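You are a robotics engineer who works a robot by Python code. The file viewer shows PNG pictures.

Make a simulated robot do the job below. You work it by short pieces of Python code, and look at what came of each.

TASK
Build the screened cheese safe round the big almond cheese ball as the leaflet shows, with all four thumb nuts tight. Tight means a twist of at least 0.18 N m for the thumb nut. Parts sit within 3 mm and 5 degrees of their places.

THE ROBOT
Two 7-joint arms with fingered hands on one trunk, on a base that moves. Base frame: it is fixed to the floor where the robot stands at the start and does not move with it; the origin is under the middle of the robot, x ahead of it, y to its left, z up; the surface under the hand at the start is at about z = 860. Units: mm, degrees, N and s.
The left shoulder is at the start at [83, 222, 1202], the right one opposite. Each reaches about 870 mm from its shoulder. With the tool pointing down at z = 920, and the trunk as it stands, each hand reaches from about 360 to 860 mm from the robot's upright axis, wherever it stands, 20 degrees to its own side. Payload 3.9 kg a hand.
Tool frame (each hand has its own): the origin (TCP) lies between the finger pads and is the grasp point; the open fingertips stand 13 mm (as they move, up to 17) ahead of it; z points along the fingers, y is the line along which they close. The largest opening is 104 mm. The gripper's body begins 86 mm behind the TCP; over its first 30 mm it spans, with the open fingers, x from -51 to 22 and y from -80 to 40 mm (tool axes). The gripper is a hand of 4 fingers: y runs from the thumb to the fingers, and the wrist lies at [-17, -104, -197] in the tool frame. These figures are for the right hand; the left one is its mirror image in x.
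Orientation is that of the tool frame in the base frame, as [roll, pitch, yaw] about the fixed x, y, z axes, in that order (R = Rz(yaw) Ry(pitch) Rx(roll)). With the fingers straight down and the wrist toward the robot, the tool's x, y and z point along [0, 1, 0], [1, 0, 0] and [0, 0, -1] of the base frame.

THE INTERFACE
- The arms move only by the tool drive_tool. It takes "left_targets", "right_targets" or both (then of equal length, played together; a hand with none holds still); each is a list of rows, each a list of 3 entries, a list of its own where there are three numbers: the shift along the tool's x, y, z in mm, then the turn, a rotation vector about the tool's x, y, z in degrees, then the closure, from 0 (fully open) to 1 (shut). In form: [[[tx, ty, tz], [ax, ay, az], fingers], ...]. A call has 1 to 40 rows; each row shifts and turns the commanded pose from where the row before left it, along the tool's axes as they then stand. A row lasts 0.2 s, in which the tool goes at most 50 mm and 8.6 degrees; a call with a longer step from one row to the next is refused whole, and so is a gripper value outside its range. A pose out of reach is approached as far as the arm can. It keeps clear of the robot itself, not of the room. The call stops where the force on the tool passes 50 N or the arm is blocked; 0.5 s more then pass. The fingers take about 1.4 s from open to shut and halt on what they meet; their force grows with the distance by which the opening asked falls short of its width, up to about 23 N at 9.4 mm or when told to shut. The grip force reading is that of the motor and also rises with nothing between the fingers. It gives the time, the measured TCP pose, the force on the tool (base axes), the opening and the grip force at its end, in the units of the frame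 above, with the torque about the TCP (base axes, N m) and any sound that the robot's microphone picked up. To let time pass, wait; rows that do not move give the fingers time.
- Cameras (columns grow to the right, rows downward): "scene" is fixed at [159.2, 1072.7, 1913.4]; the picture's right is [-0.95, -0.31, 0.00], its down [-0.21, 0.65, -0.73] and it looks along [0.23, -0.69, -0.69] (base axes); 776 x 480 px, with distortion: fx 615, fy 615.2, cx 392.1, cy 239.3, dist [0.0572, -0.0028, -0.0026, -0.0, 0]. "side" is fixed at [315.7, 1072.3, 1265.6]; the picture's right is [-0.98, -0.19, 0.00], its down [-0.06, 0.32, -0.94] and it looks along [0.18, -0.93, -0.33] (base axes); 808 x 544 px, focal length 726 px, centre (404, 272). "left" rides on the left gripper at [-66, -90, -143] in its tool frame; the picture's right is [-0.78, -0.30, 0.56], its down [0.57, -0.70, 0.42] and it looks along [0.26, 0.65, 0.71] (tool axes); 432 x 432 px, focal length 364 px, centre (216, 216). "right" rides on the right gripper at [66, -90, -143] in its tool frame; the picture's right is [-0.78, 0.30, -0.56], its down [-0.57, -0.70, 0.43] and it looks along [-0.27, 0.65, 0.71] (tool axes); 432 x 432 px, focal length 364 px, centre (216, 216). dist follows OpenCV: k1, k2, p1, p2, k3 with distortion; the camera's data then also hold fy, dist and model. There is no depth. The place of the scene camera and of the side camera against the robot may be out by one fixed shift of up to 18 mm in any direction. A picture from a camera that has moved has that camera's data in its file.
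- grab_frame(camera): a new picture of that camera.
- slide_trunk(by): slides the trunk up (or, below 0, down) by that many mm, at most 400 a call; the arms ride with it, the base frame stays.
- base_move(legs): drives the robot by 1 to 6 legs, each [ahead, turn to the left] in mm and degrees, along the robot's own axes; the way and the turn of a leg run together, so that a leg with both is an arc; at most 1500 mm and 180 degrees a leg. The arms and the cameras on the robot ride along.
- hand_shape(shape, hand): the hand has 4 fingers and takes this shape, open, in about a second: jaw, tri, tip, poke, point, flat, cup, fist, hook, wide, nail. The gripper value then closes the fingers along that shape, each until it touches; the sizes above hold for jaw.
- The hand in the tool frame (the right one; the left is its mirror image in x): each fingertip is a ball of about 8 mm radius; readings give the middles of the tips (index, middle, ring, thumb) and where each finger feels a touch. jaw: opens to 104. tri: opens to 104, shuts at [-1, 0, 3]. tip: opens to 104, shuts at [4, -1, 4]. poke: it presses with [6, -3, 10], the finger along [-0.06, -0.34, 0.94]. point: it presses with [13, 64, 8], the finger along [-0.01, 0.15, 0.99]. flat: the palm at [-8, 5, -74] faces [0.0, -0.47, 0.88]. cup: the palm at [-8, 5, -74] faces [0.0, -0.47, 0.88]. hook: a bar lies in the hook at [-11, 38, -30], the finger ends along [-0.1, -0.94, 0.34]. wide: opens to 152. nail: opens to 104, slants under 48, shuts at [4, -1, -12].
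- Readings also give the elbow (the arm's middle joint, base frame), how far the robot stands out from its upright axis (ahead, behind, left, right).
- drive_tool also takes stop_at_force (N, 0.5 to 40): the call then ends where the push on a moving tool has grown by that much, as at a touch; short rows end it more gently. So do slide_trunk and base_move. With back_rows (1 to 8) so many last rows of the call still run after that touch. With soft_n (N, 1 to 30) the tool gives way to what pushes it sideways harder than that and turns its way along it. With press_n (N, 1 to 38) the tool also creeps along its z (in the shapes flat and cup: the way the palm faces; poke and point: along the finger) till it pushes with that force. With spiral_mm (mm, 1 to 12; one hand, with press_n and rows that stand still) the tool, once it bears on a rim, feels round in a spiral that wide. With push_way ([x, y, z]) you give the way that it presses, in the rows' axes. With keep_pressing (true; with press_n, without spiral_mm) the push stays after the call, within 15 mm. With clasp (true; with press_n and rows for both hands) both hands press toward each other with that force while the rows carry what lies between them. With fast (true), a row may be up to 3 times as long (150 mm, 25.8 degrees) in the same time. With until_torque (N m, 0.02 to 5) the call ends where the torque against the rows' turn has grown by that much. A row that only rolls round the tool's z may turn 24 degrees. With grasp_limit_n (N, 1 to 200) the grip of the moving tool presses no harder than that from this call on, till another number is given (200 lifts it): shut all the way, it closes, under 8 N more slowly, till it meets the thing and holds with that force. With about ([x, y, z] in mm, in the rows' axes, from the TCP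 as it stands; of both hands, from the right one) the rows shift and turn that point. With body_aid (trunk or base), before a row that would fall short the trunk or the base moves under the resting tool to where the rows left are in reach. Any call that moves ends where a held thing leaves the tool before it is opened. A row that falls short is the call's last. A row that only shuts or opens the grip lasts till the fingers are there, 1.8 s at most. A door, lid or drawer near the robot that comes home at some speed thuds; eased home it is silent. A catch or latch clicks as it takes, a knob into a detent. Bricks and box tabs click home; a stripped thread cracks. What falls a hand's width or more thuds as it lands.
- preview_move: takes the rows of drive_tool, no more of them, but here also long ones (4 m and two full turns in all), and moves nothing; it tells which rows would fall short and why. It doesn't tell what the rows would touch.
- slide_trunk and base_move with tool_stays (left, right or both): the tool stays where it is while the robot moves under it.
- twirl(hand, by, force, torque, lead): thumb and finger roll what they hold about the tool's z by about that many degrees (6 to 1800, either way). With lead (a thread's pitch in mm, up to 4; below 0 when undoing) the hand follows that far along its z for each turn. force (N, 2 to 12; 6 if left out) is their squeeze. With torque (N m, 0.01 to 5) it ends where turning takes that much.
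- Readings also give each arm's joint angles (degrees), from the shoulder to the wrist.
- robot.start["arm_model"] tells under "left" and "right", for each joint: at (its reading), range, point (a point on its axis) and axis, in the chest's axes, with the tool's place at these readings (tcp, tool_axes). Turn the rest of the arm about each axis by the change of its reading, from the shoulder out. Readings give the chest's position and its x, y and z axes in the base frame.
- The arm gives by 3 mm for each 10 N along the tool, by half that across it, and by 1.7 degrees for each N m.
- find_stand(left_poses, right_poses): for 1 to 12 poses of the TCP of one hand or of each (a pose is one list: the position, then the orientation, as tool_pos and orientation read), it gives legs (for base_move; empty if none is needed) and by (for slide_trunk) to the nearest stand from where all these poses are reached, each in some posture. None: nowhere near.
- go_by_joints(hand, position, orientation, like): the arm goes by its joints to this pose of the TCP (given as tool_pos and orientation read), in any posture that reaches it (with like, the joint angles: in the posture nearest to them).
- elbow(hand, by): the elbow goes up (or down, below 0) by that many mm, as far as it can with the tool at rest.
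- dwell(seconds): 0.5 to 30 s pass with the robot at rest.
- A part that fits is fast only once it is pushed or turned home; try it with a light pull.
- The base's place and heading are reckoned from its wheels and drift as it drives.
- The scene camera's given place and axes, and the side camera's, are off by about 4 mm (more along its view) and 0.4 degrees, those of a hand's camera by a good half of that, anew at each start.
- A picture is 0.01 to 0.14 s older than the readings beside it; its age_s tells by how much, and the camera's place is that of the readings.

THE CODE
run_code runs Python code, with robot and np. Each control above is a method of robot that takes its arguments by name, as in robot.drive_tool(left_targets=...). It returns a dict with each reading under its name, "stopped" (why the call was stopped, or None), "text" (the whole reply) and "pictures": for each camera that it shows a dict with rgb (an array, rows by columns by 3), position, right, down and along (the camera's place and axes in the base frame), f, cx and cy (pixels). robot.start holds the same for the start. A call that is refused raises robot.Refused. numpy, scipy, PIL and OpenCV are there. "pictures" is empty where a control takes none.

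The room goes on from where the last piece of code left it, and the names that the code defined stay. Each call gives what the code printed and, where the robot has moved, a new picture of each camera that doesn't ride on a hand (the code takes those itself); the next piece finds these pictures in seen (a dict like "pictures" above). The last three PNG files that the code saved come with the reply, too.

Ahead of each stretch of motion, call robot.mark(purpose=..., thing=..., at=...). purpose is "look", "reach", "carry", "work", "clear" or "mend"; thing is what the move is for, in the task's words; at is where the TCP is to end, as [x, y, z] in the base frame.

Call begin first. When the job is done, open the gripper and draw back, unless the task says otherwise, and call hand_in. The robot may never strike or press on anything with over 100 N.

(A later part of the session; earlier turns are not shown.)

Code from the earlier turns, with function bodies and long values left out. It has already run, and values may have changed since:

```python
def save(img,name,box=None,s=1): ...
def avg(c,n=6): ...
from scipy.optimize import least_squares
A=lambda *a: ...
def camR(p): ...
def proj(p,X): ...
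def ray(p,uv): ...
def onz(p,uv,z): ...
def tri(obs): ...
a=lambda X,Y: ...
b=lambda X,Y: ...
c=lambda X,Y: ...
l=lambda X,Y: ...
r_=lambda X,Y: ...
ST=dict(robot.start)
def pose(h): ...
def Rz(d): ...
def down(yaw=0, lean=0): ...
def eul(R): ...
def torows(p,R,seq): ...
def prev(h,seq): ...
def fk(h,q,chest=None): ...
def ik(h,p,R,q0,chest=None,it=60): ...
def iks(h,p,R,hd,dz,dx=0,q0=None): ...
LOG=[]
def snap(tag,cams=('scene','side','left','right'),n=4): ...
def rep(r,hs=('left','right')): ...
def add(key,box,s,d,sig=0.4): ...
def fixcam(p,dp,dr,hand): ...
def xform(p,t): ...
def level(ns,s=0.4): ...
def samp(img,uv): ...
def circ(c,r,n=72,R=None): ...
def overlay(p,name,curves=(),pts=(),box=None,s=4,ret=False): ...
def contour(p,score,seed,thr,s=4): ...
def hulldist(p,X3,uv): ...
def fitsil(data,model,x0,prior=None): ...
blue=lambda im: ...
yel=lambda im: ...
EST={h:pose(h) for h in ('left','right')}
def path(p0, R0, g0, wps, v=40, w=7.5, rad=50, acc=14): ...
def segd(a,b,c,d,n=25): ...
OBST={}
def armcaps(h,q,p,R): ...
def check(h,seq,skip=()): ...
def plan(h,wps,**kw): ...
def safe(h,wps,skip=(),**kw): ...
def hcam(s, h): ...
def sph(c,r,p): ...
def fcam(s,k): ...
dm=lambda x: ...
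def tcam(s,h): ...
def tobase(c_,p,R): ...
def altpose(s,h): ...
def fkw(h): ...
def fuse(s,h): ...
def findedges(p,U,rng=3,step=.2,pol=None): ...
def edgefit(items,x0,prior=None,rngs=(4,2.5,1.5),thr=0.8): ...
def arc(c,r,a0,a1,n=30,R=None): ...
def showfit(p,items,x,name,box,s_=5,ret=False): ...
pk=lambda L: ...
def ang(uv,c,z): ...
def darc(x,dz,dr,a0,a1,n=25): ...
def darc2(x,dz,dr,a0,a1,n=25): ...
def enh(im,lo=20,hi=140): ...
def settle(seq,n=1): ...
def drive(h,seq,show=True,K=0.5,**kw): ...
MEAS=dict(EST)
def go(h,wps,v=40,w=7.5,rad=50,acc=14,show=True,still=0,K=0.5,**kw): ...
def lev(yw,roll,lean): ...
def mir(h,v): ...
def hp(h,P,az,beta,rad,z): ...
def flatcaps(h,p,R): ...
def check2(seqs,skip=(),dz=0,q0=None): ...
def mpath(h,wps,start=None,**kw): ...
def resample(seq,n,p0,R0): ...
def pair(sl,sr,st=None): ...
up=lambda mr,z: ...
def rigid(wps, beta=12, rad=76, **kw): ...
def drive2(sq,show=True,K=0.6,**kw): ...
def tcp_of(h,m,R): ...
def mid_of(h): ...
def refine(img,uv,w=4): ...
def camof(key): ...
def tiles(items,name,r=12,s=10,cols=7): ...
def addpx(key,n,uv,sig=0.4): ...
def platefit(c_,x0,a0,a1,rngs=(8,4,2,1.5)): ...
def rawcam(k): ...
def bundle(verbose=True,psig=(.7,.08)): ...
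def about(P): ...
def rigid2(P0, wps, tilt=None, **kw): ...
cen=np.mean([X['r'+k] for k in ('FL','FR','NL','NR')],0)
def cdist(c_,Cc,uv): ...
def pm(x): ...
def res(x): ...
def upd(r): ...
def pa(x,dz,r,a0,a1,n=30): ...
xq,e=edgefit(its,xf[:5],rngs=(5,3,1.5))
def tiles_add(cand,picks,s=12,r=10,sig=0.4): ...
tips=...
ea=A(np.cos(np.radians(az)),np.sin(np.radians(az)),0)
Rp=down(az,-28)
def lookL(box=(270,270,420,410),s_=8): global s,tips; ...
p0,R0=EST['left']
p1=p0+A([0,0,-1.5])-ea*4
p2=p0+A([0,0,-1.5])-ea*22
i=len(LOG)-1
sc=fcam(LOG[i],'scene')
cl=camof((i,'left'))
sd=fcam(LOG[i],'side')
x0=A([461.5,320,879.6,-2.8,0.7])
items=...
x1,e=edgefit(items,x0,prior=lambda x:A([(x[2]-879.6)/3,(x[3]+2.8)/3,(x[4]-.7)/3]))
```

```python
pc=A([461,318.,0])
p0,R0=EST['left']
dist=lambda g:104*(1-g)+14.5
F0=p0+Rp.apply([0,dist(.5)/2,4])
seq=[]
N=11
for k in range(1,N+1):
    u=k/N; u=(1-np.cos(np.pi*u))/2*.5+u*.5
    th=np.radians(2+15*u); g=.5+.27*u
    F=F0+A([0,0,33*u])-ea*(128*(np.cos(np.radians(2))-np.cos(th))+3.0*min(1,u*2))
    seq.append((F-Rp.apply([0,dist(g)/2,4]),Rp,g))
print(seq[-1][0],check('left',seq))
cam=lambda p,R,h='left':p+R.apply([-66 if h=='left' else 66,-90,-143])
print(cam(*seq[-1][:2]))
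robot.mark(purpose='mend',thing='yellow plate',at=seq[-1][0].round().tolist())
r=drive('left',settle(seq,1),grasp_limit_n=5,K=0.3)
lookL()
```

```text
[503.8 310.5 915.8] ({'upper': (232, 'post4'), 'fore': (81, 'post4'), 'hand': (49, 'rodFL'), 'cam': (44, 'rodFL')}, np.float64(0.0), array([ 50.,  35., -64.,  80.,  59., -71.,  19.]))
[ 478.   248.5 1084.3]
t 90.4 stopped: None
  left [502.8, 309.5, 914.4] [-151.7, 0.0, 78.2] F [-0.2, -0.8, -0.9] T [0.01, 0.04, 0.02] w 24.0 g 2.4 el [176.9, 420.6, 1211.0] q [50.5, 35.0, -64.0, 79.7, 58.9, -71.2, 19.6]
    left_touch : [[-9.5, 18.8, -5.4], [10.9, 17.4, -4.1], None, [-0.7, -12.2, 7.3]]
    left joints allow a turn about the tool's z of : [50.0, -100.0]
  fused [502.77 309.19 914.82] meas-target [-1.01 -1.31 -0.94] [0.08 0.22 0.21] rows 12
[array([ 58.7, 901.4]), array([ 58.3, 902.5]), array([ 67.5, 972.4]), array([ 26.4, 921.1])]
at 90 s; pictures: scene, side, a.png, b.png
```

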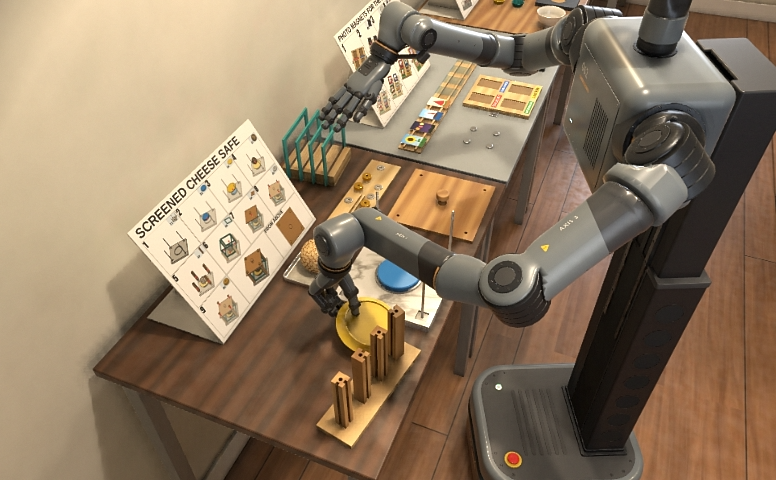

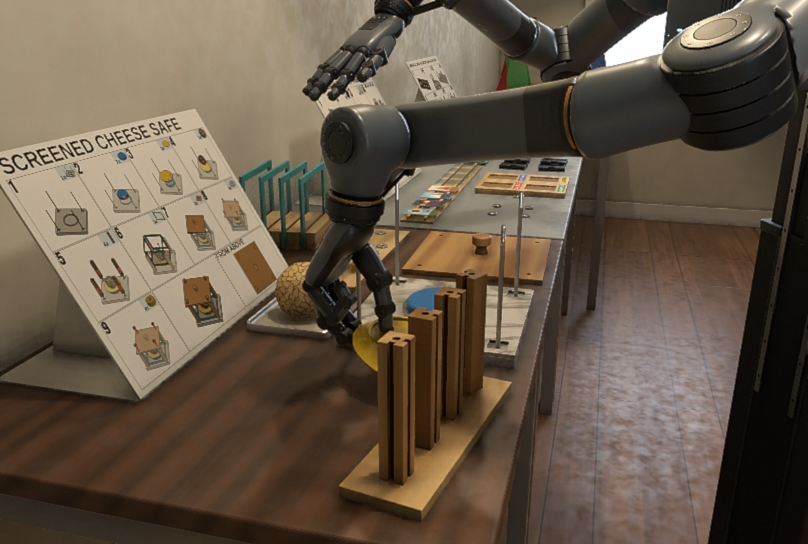

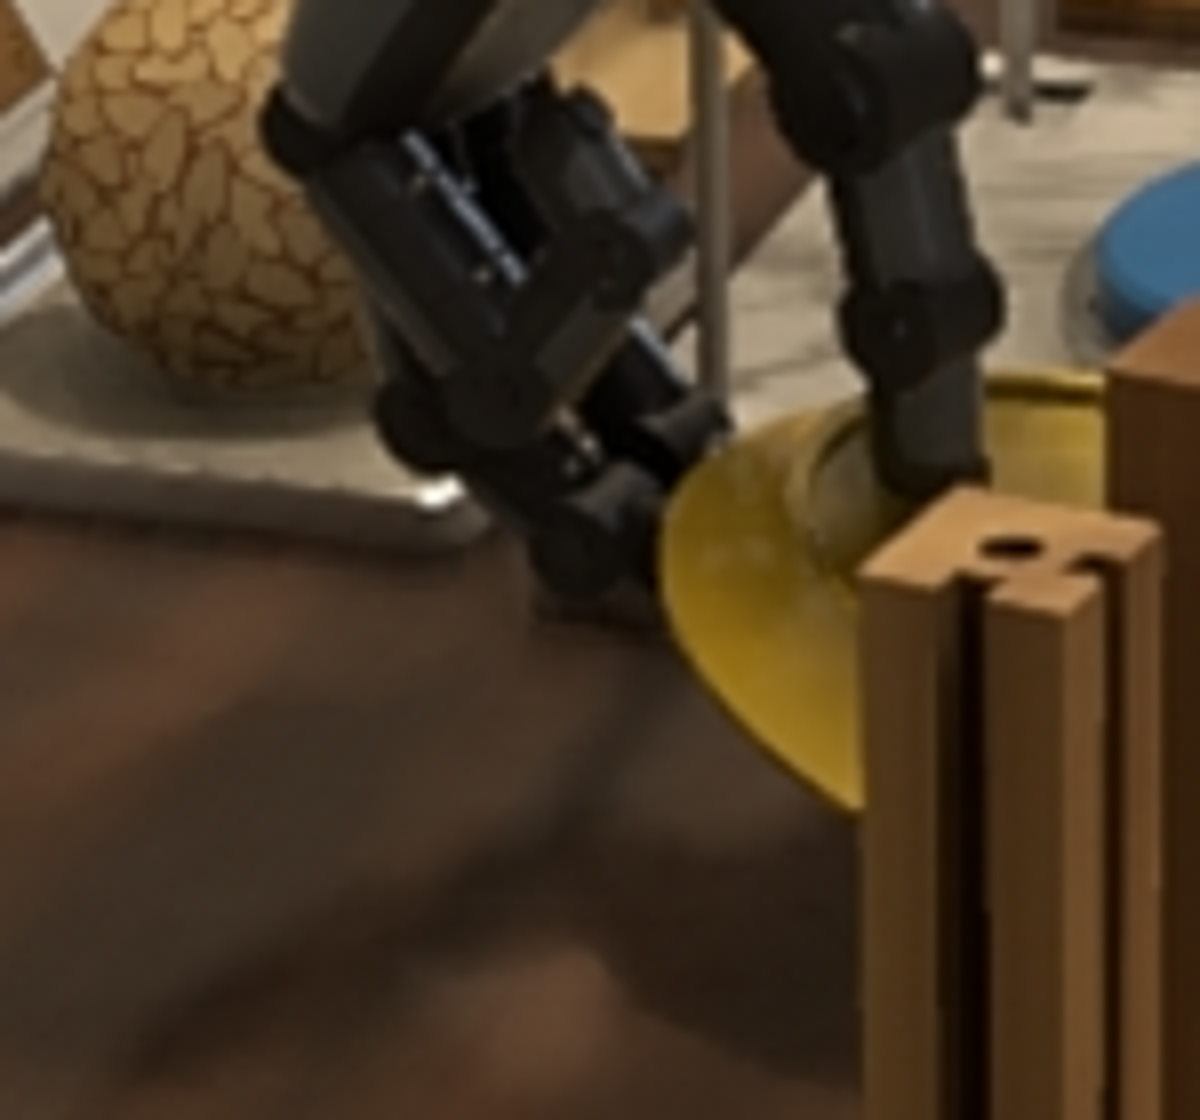

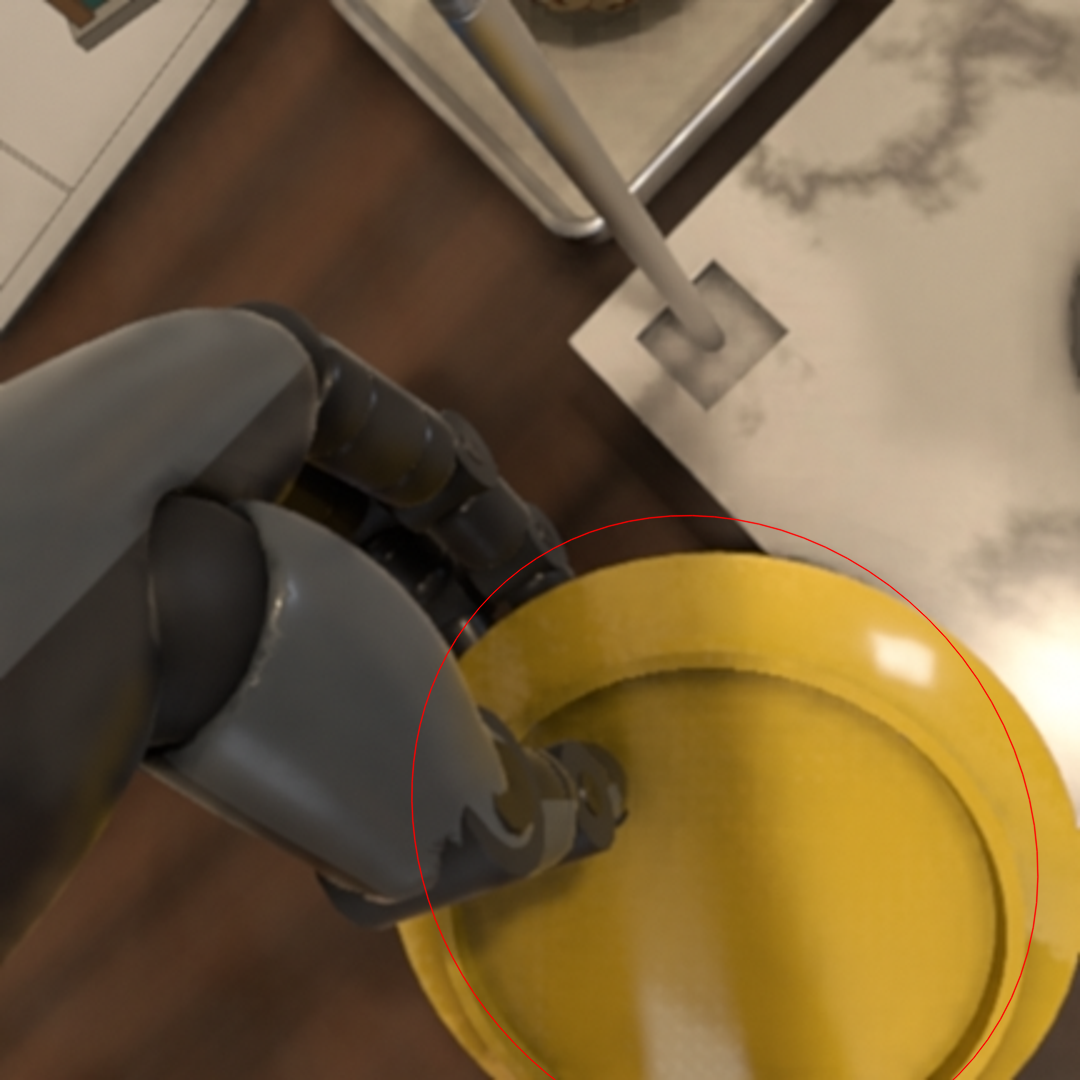

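```python
p0,R0=EST['left']
seq=[]; N=12
for k in range(1,N+1):
    u=k/N; u=(1-np.cos(np.pi*u))/2*.5+u*.5
    dz=55*u; g=float(np.interp(dz,[0,4,16,32,48,55],[.77,.83,.895,.96,1,1]))
    seq.append((p0+A([0,3*u,dz])-ea*np.interp(dz,[0,16,55],[0,3,8]),Rp,g))
print(seq[-1][0],check('left',seq))
robot.mark(purpose='mend',thing='yellow plate',at=seq[-1][0].round().tolist())
r=drive('left',settle(seq,1),grasp_limit_n=8,K=0.3)
lookL(box=(270,230,440,410),s_=7)
```

```text
[495.7 314.8 970.5] ({'upper': (239, 'post4'), 'fore': (100, 'rodFL'), 'hand': (49, 'rodFL'), 'cam': (56, 'rodFL')}, np.float64(0.0), array([ 52.,  41., -61.,  89.,  62., -77.,  21.]))
t 93.3 stopped: None
  left [496.6, 313.9, 971.2] [-152.2, 0.1, 77.7] F [1.7, 0.1, -2.0] T [0.03, 0.0, -0.01] w 12.7 g 7.6 el [168.1, 442.5, 1231.4] q [52.4, 41.1, -61.4, 89.1, 62.3, -76.2, 21.5]
    left_touch : [[-7.7, 6.0, 2.8], [11.4, 4.6, 1.4], None, [0.0, -3.3, -1.3]]
    left joints allow a turn about the tool's z of : [70.0, -120.0]
  fused [496.04 314.02 971.28] meas-target [ 0.39 -0.76  0.81] [-0.14 -0.24 -0.3 ] rows 13
[array([ 44.5, 963.2]), array([ 44.4, 964.5]), array([  61.4, 1030.2]), array([ 26.3, 974.7])]
at 93 s; pictures: scene, side, a.png, b.png
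```

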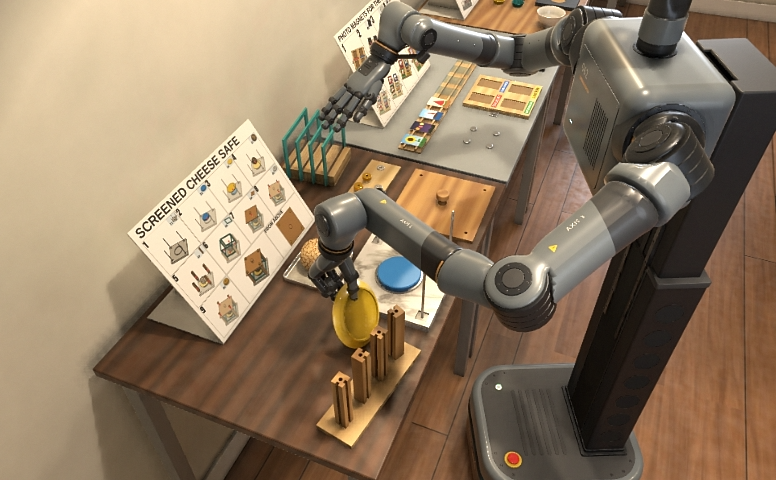

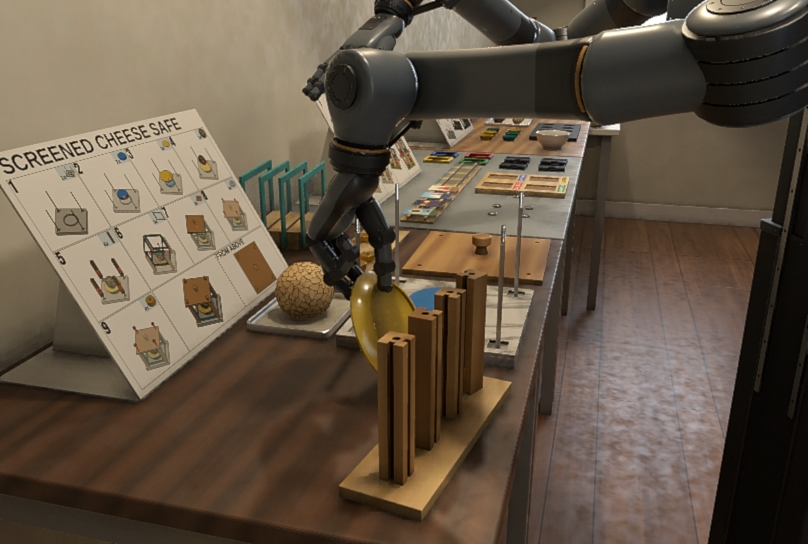

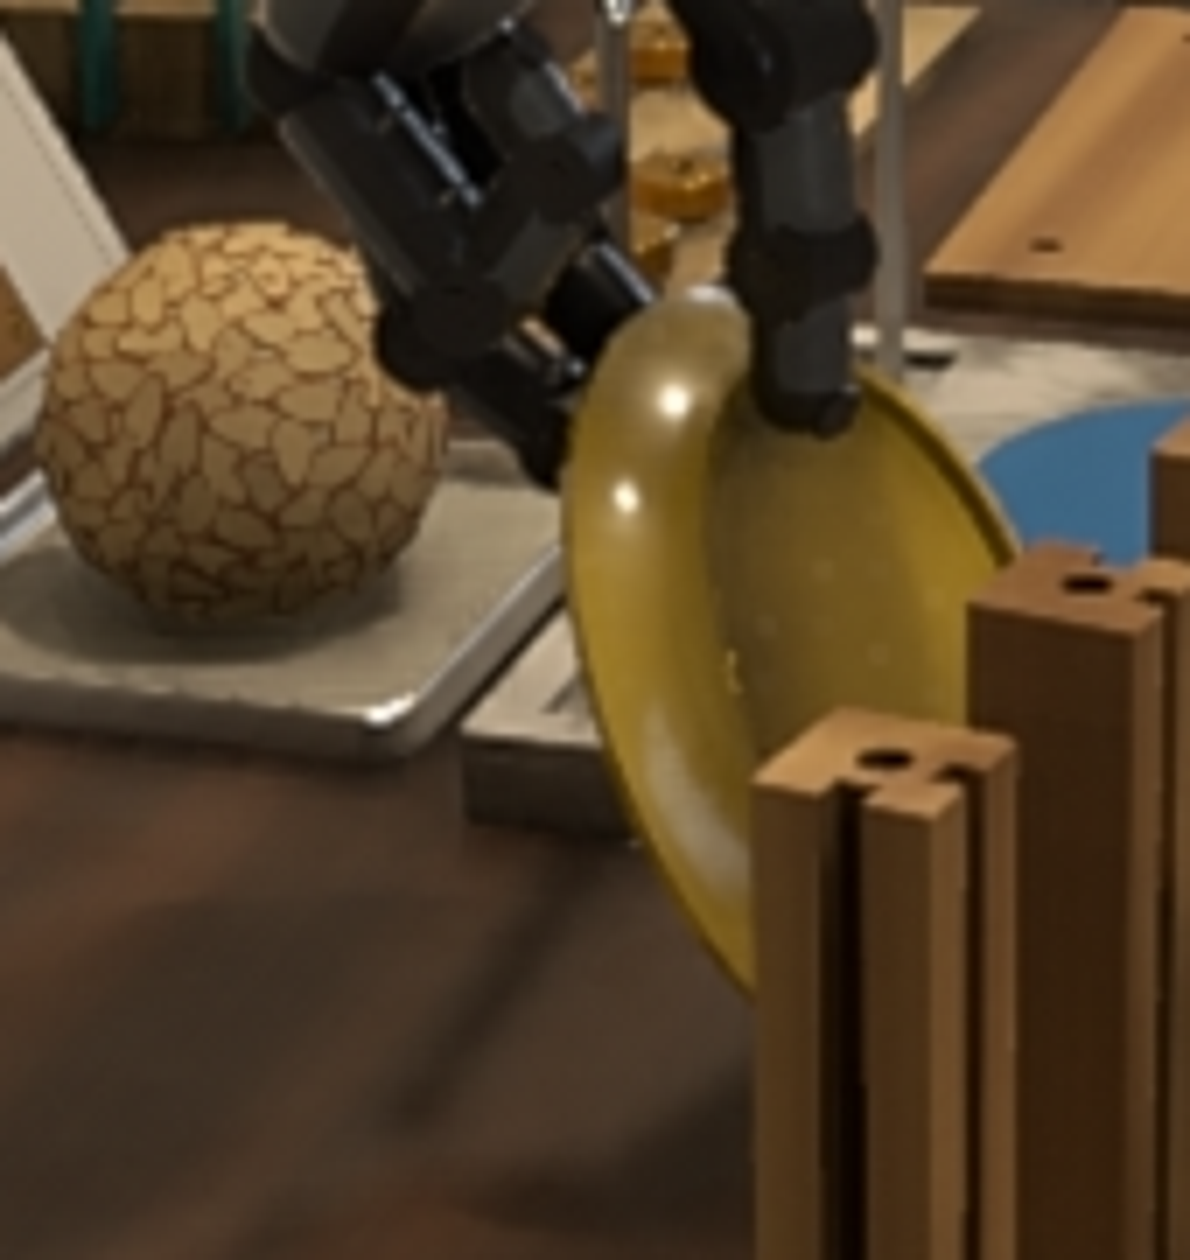

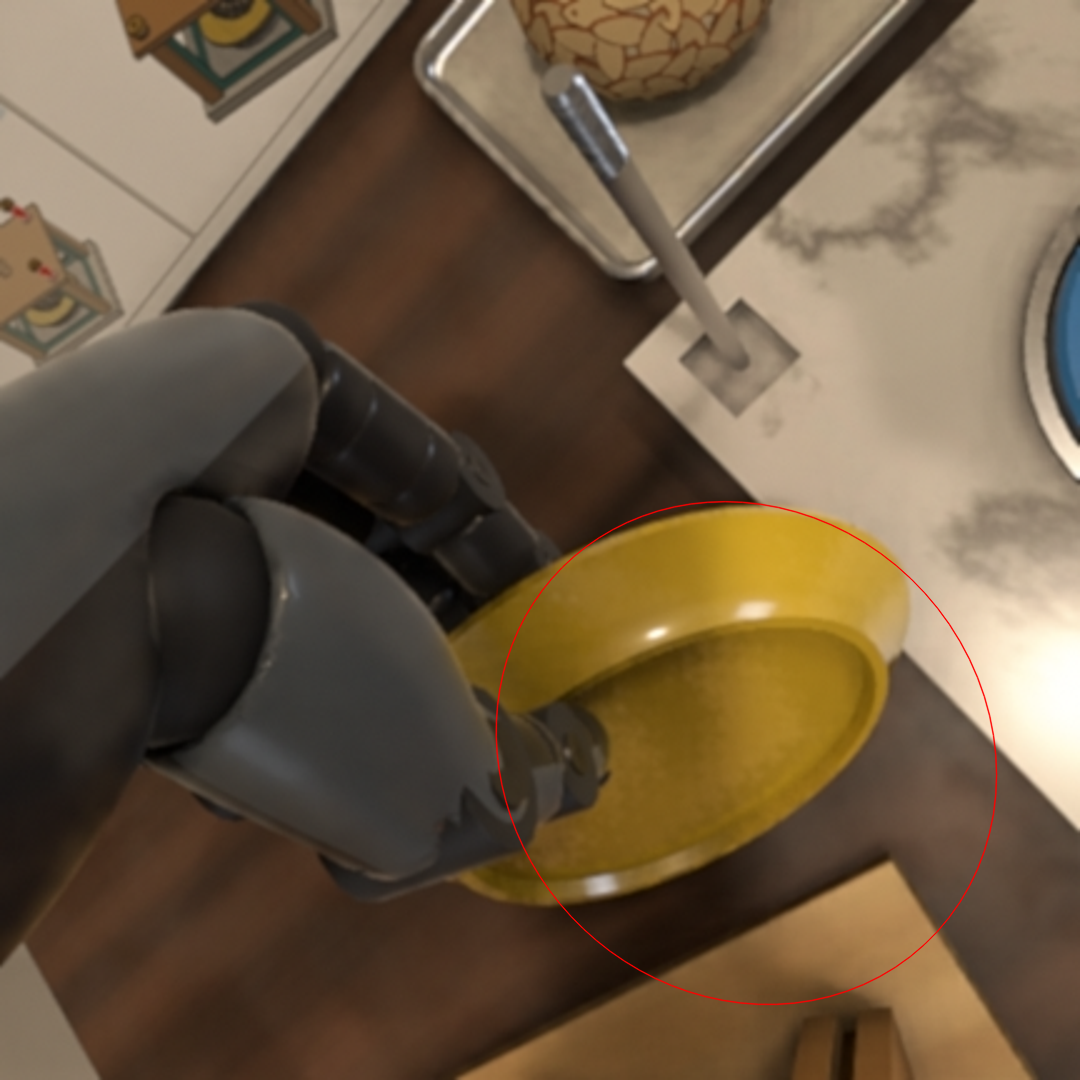

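```python
i=len(LOG)-1; cl=camof((i,'left')); sd=fcam(LOG[i],'side'); sc=fcam(LOG[i],'scene')
# plate params: centre of rim plane (3), azimuth and elevation of the foot-side normal
def pn(x): az,el=np.radians(x[3:5]); return A([np.cos(el)*np.cos(az),np.cos(el)*np.sin(az),np.sin(el)])
def pcirc(x,h,r,a0=0,a1=360,n=90):
    N_=pn(x); u=np.cross([0,0,1],N_); u/=np.linalg.norm(u); v=np.cross(N_,u); a=np.radians(np.linspace(a0,a1,n))
    return A(x[:3])+N_*h+r*(np.outer(np.cos(a),u)+np.outer(np.sin(a),v))
def nearest(cam,x,h,r,px):
    c_=proj(cam,pcirc(x,h,r,0,360,721)); return [np.min(np.linalg.norm(c_-q,axis=1)) for q in px]
rimL=A([(460,630),(560,565),(660,520),(760,505),(850,520),(905,590)])/2.5
footL=A([(600,682),(700,632),(800,622),(870,680),(830,760),(720,840),(600,875)])/2.5
rimS=A([(700,288),(620,320),(565,480),(575,620),(620,780),(700,930),(750,995)])/7+A([270,230])
def res(x): return np.r_[nearest(cl,x,1.2,70,rimL),nearest(cl,x,14.5,51.3,footL),nearest(sd,x,1.2,70,rimS)]
sol=least_squares(res,[480,316,930,168,28],diff_step=1e-3); xp=sol.x; print(xp,np.round(sol.fun,1))
cs=[pcirc(xp,1.2,70),pcirc(xp,14.5,51.3)]
overlay(cl,'b.png',cs,s=2.5); overlay(sd,'a.png',cs,box=(270,230,440,410),s=6); overlay(sc,'c.png',cs,box=(300,260,420,370),s=8)
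p,R=MEAS['left']; print('centre in tool',R.inv().apply(xp[:3]-p),'normal',R.inv().apply(pn(xp)),'lowest',cs[0][np.argmin(cs[0][:,2])], ST['left_fingertips'])
```

```text
[486.1 315.3 920.8 169.7  28.2] [0.5 0.3 1.8 0.9 0.3 1.3 2.9 0.5 0.1 0.2 1.  1.  2.  0.3 0.9 0.8 0.6 0.5 0.1 0.2]
centre in tool [-0.8 14.7 49.4] normal [-0. -1. -0.] lowest [452.3 320.2 859.6] [[-8.8, 12.1, 2.8], [10.8, 11.3, 1.7], [29.7, -4.3, -64.4], [-0.3, -9.4, 1.1]]
at 93 s; pictures: b.png, a.png, c.png
```

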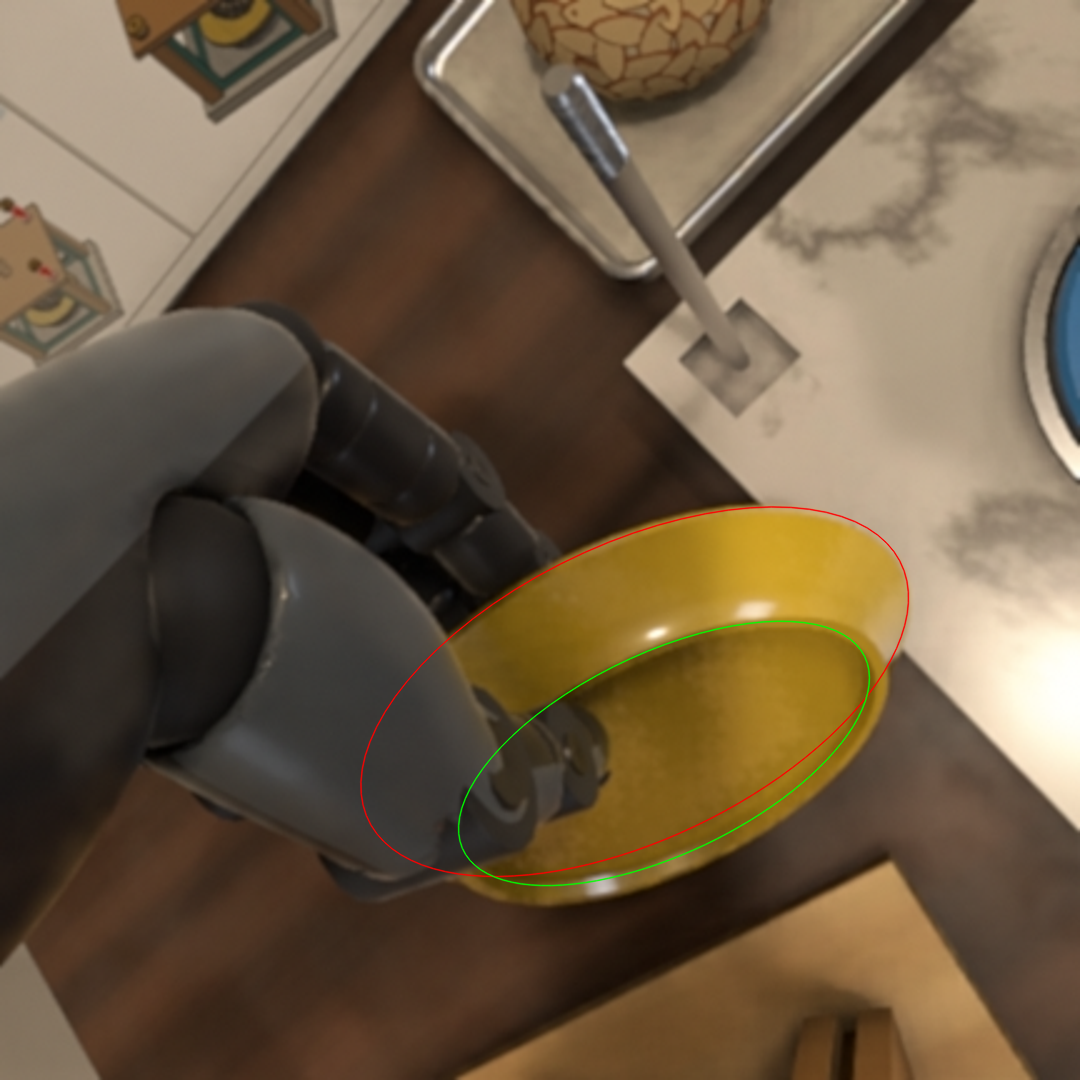

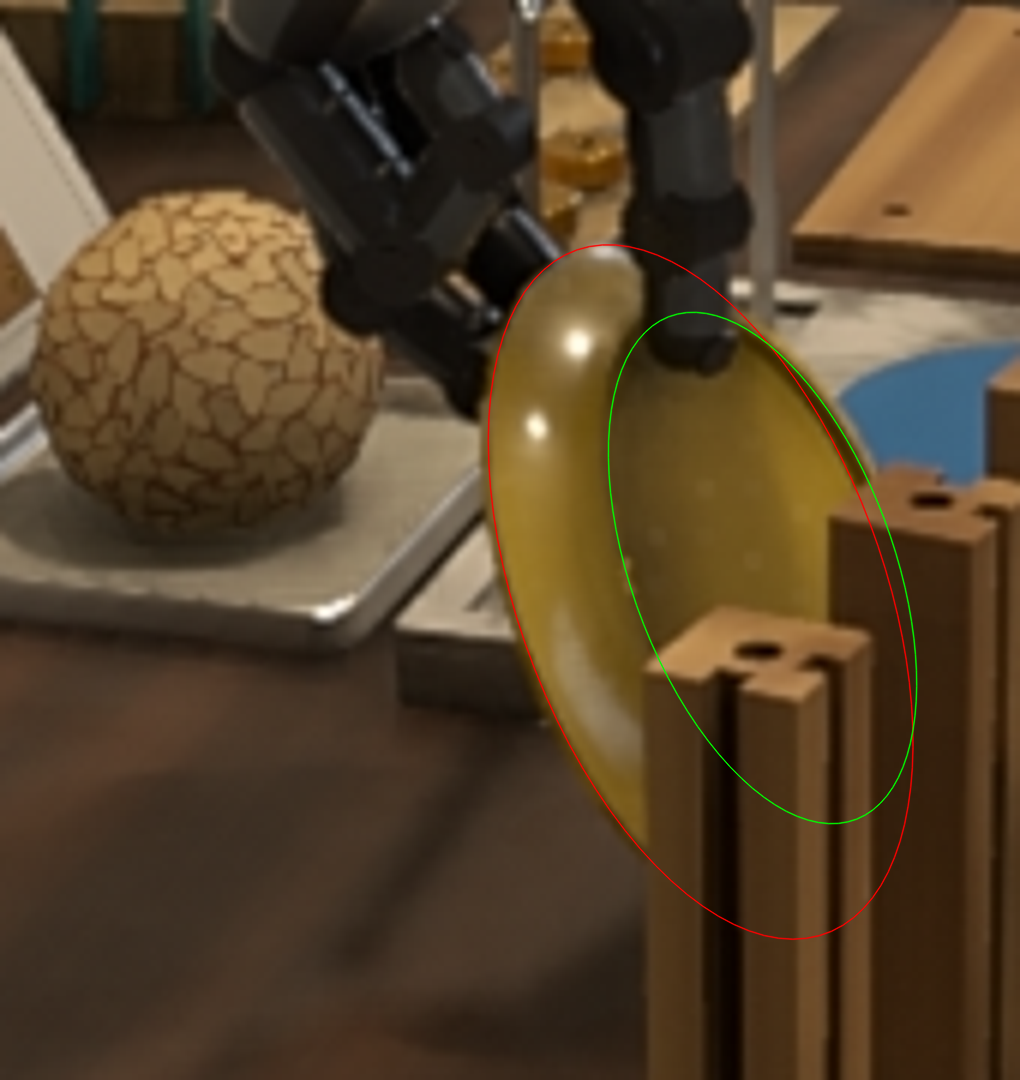

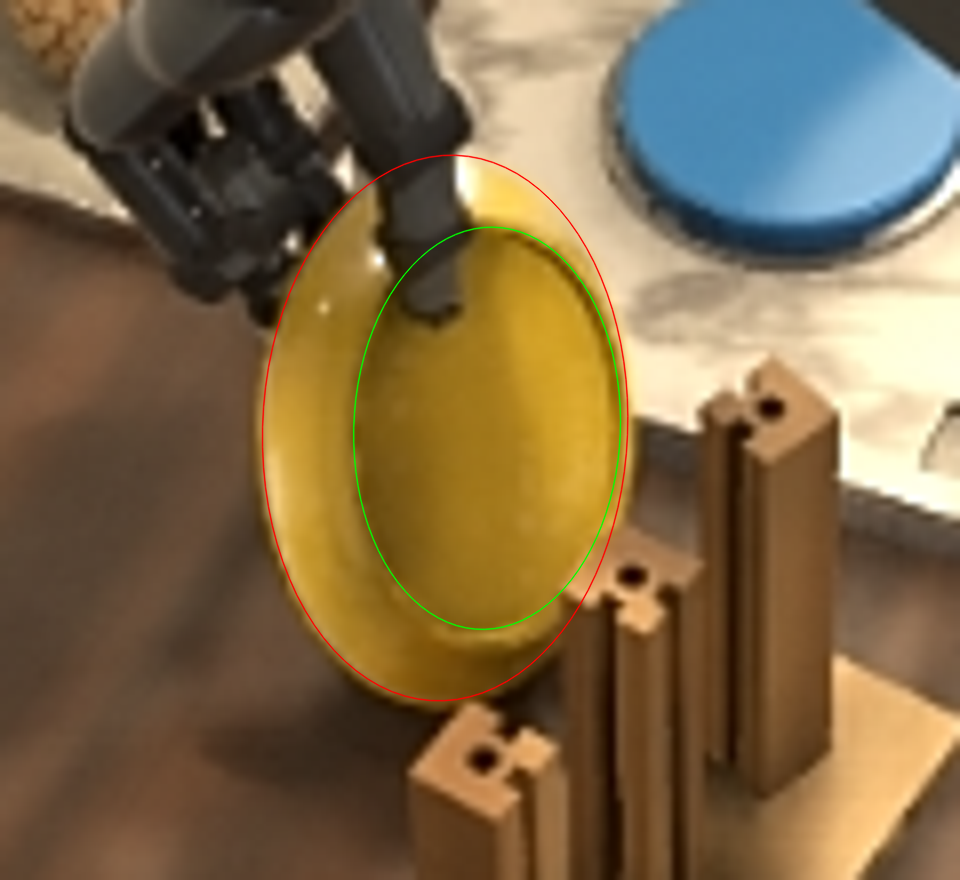

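```python
print(cen)
def hd(yw): return A([np.cos(np.radians(yw)),np.sin(np.radians(yw)),0])
def laypose(yw,L,gap=5,dz=0):
    R=down(yw,L); corner=A([cen[0],cen[1],894.5+dz])+hd(yw)*(50+gap)
    return corner-R.apply([-0.8,1.5,100.7]),R
for yw in (-2,-12,-22,-32):
    p1=A([490,312,1025.]); p2=A([470,175,1030.])
    wps=[(p1,down(-12,-8),1),(p2,down(yw,5),1),(*laypose(yw,45,5,14),1),(*laypose(yw,60,5,4),1),(*laypose(yw,72,3,0),1)]
    print(yw,wps[-1][0]); safe('left',wps)
```

```text
[ 445.7  150.1 1031.7]
-2 [402.5 152.4 924.2]
check ({'upper': (268, 'post3'), 'fore': (101, 'rodNL'), 'hand': (36, 'rodNL'), 'cam': (48, 'rodNR')}, np.float64(0.1), array([  10.,   32.,  -72.,   76., -116.,  -69.,  149.])) every row is in reach
-12 [403.6 159.9 924.2]
check ({'upper': (268, 'post3'), 'fore': (84, 'rodNL'), 'hand': (16, 'rodNL'), 'cam': (70, 'rodNR')}, np.float64(0.2), array([-27., -16., -11.,  76., -48.,  60.,  23.])) every row is in reach
-22 [405.9 167.  924.2]
check ({'upper': (268, 'post3'), 'fore': (70, 'rodNL'), 'hand': (-3, 'rodNL'), 'cam': (93, 'rodNR')}, np.float64(0.1), array([-18.,   8., -29.,  79., -21.,  52.,  19.])) every row is in reach
-32 [409.4 173.7 924.2]
check ({'upper': (268, 'post3'), 'fore': (58, 'rodNL'), 'hand': (-22, 'rodNL'), 'cam': (76, 'rodNL')}, np.float64(0.1), array([ -3.,  29., -51.,  81.,   9.,  52.,   9.])) every row is in reach
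at 93 s; pictures: scene, side
```

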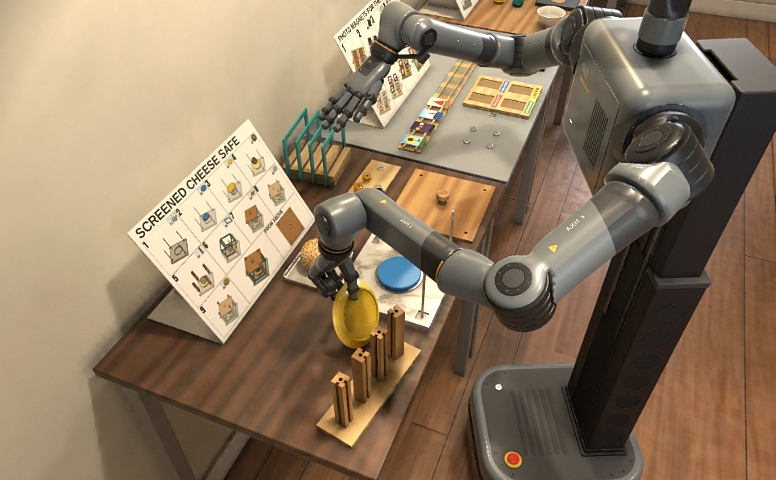

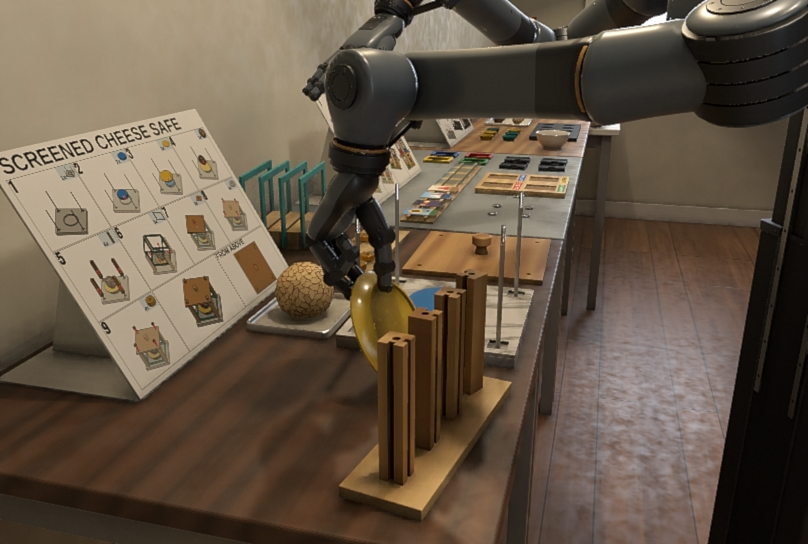

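```python
p0,R0=EST['left']
yw=-4
wps=[(p0+A([-4,0,42]),down(-12,-18),1),(A([472,290,1035.]),down(-9,2),1),(A([465,165,1032.]),down(yw,12),1),(*laypose(yw,42,6,28),1),(*laypose(yw,60,6,24),1)]
print([w[0] for w in wps]); ok=safe('left',wps,v=24,w=5,rad=35,acc=8)
seq=plan('left',wps,v=24,w=5,rad=35,acc=8)
def platepts(p,R):
    a=np.linspace(0,2*np.pi,40); return p+R.apply(np.vstack([np.c_[-.8+70*np.cos(a),13.5+0*a,49.4+70*np.sin(a)],np.c_[-.8+54.5*np.cos(a),-2.5+0*a,49.4+54.5*np.sin(a)]]))
for p,R,g in seq[::2]:
    P=platepts(p,R); dr=min(np.min(np.linalg.norm((P-OBST[k][0])[:,:2],axis=1)) for k in OBST if k.startswith(('rod','post')))
    print(p.round(),'low',P[:,2].min().round(),'rod/post',dr.round(), 'PIP',(p+R.apply([0,50,-30])).round())
print(len(seq))
```

```text
[array([ 491.8,  314.5, 1012.7]), array([ 472.,  290., 1035.]), array([ 465.,  165., 1032.]), array([433.3, 151.8, 996.3]), array([413.9, 153.1, 967.6])]
check ({'upper': (267, 'post3'), 'fore': (104, 'rodNL'), 'hand': (38, 'rodNL'), 'cam': (55, 'rodNR')}, np.float64(0.1), array([   4.,   40.,  -63.,   97., -108.,  -47.,  137.])) every row is in reach
[495. 315. 976.] low 863.0 rod/post 55.0 PIP [552. 302. 980.]
[ 492.  314. 1005.] low 888.0 rod/post 56.0 PIP [ 548.  302. 1016.]
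[ 483.  304. 1022.] low 902.0 rod/post 59.0 PIP [ 537.  294. 1043.]
[ 474.  288. 1032.] low 912.0 rod/post 62.0 PIP [ 524.  280. 1062.]
[ 470.  251. 1034.] low 916.0 rod/post 50.0 PIP [ 517.  245. 1068.]
[ 467.  203. 1033.] low 917.0 rod/post 42.0 PIP [ 512.  199. 1070.]
[ 462.  168. 1029.] low 916.0 rod/post 43.0 PIP [ 503.  165. 1070.]
[ 452.  160. 1018.] low 914.0 rod/post 43.0 PIP [ 486.  157. 1065.]
[ 442.  155. 1006.] low 914.0 rod/post 44.0 PIP [ 467.  154. 1059.]
[431. 152. 993.] low 916.0 rod/post 47.0 PIP [ 446.  151. 1049.]
[421. 153. 978.] low 914.0 rod/post 48.0 PIP [ 426.  152. 1036.]
[415. 153. 969.] low 914.0 rod/post 50.0 PIP [ 415.  153. 1027.]
24
at 93 s; pictures: scene, side
```

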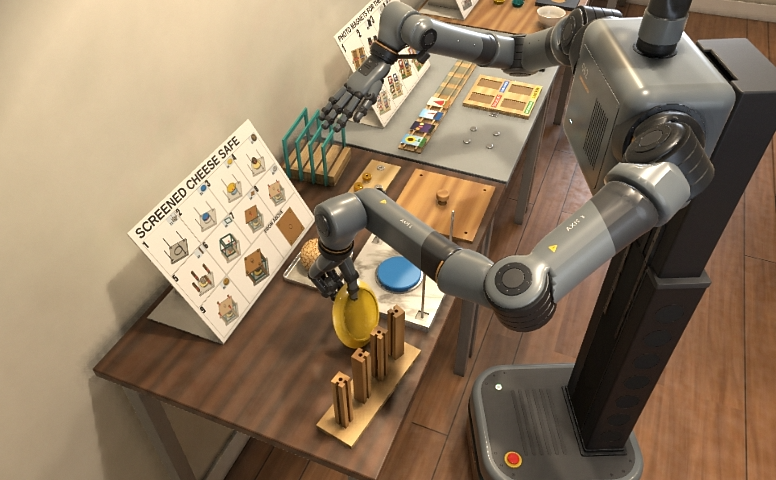

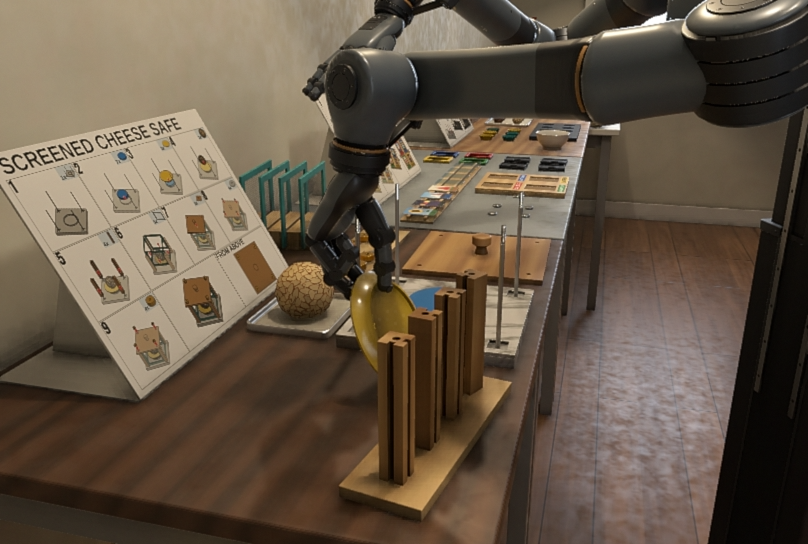

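```python
robot.mark(purpose='carry',thing='yellow plate',at=wps[-1][0].round().tolist())
r=drive('left',settle(seq,1),grasp_limit_n=15)
s=snap('plate over disc',n=3); i=len(LOG)-1; cl=camof((i,'left')); sd=fcam(s,'side'); sc=fcam(s,'scene')
def plate_from_hand(c_=(-.8,14.7,49.4),n_=(0,-1,0)):
    p,R=MEAS['left']; N_=R.apply(n_); return np.r_[p+R.apply(c_),np.degrees(np.arctan2(N_[1],N_[0])),np.degrees(np.arcsin(N_[2]))]
xp=plate_from_hand(); cs=[pcirc(xp,1.2,70),pcirc(xp,14.5,51.3),circ(A([cen[0],cen[1],894.5]),50)]
print(ST['left_fingertips'])
overlay(cl,'b.png',cs,s=2.5); overlay(sd,'a.png',cs,box=(370,220,540,370),s=7); overlay(sc,'c.png',cs,box=(350,220,470,330),s=8)
```

```text
t 98.4 stopped: None
  left [414.0, 153.5, 967.0] [120.0, -0.1, 86.1] F [-1.2, -1.0, -1.0] T [0.02, 0.05, 0.01] w 6.4 g 15.4 el [-36.0, 399.6, 1111.4] q [4.5, 40.0, -63.1, 96.5, -107.4, -47.1, 137.0]
    left_touch : [[-8.4, 15.3, -18.0], [9.9, 2.4, 0.7], None, [-0.5, -4.2, -1.9]]
    left joints allow a turn about the tool's z of : [250.0, -110.0]
  fused [413.63 153.58 966.8 ] meas-target [-0.23  0.46 -0.75] [ 0.03 -0.03  0.08] rows 25
[[-8.2, 10.2, 3.2], [10.8, 8.5, 1.9], [29.7, -4.3, -64.4], [0.9, -7.4, 1.9]]
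at 98 s; pictures: scene, side, b.png, a.png, c.png
```

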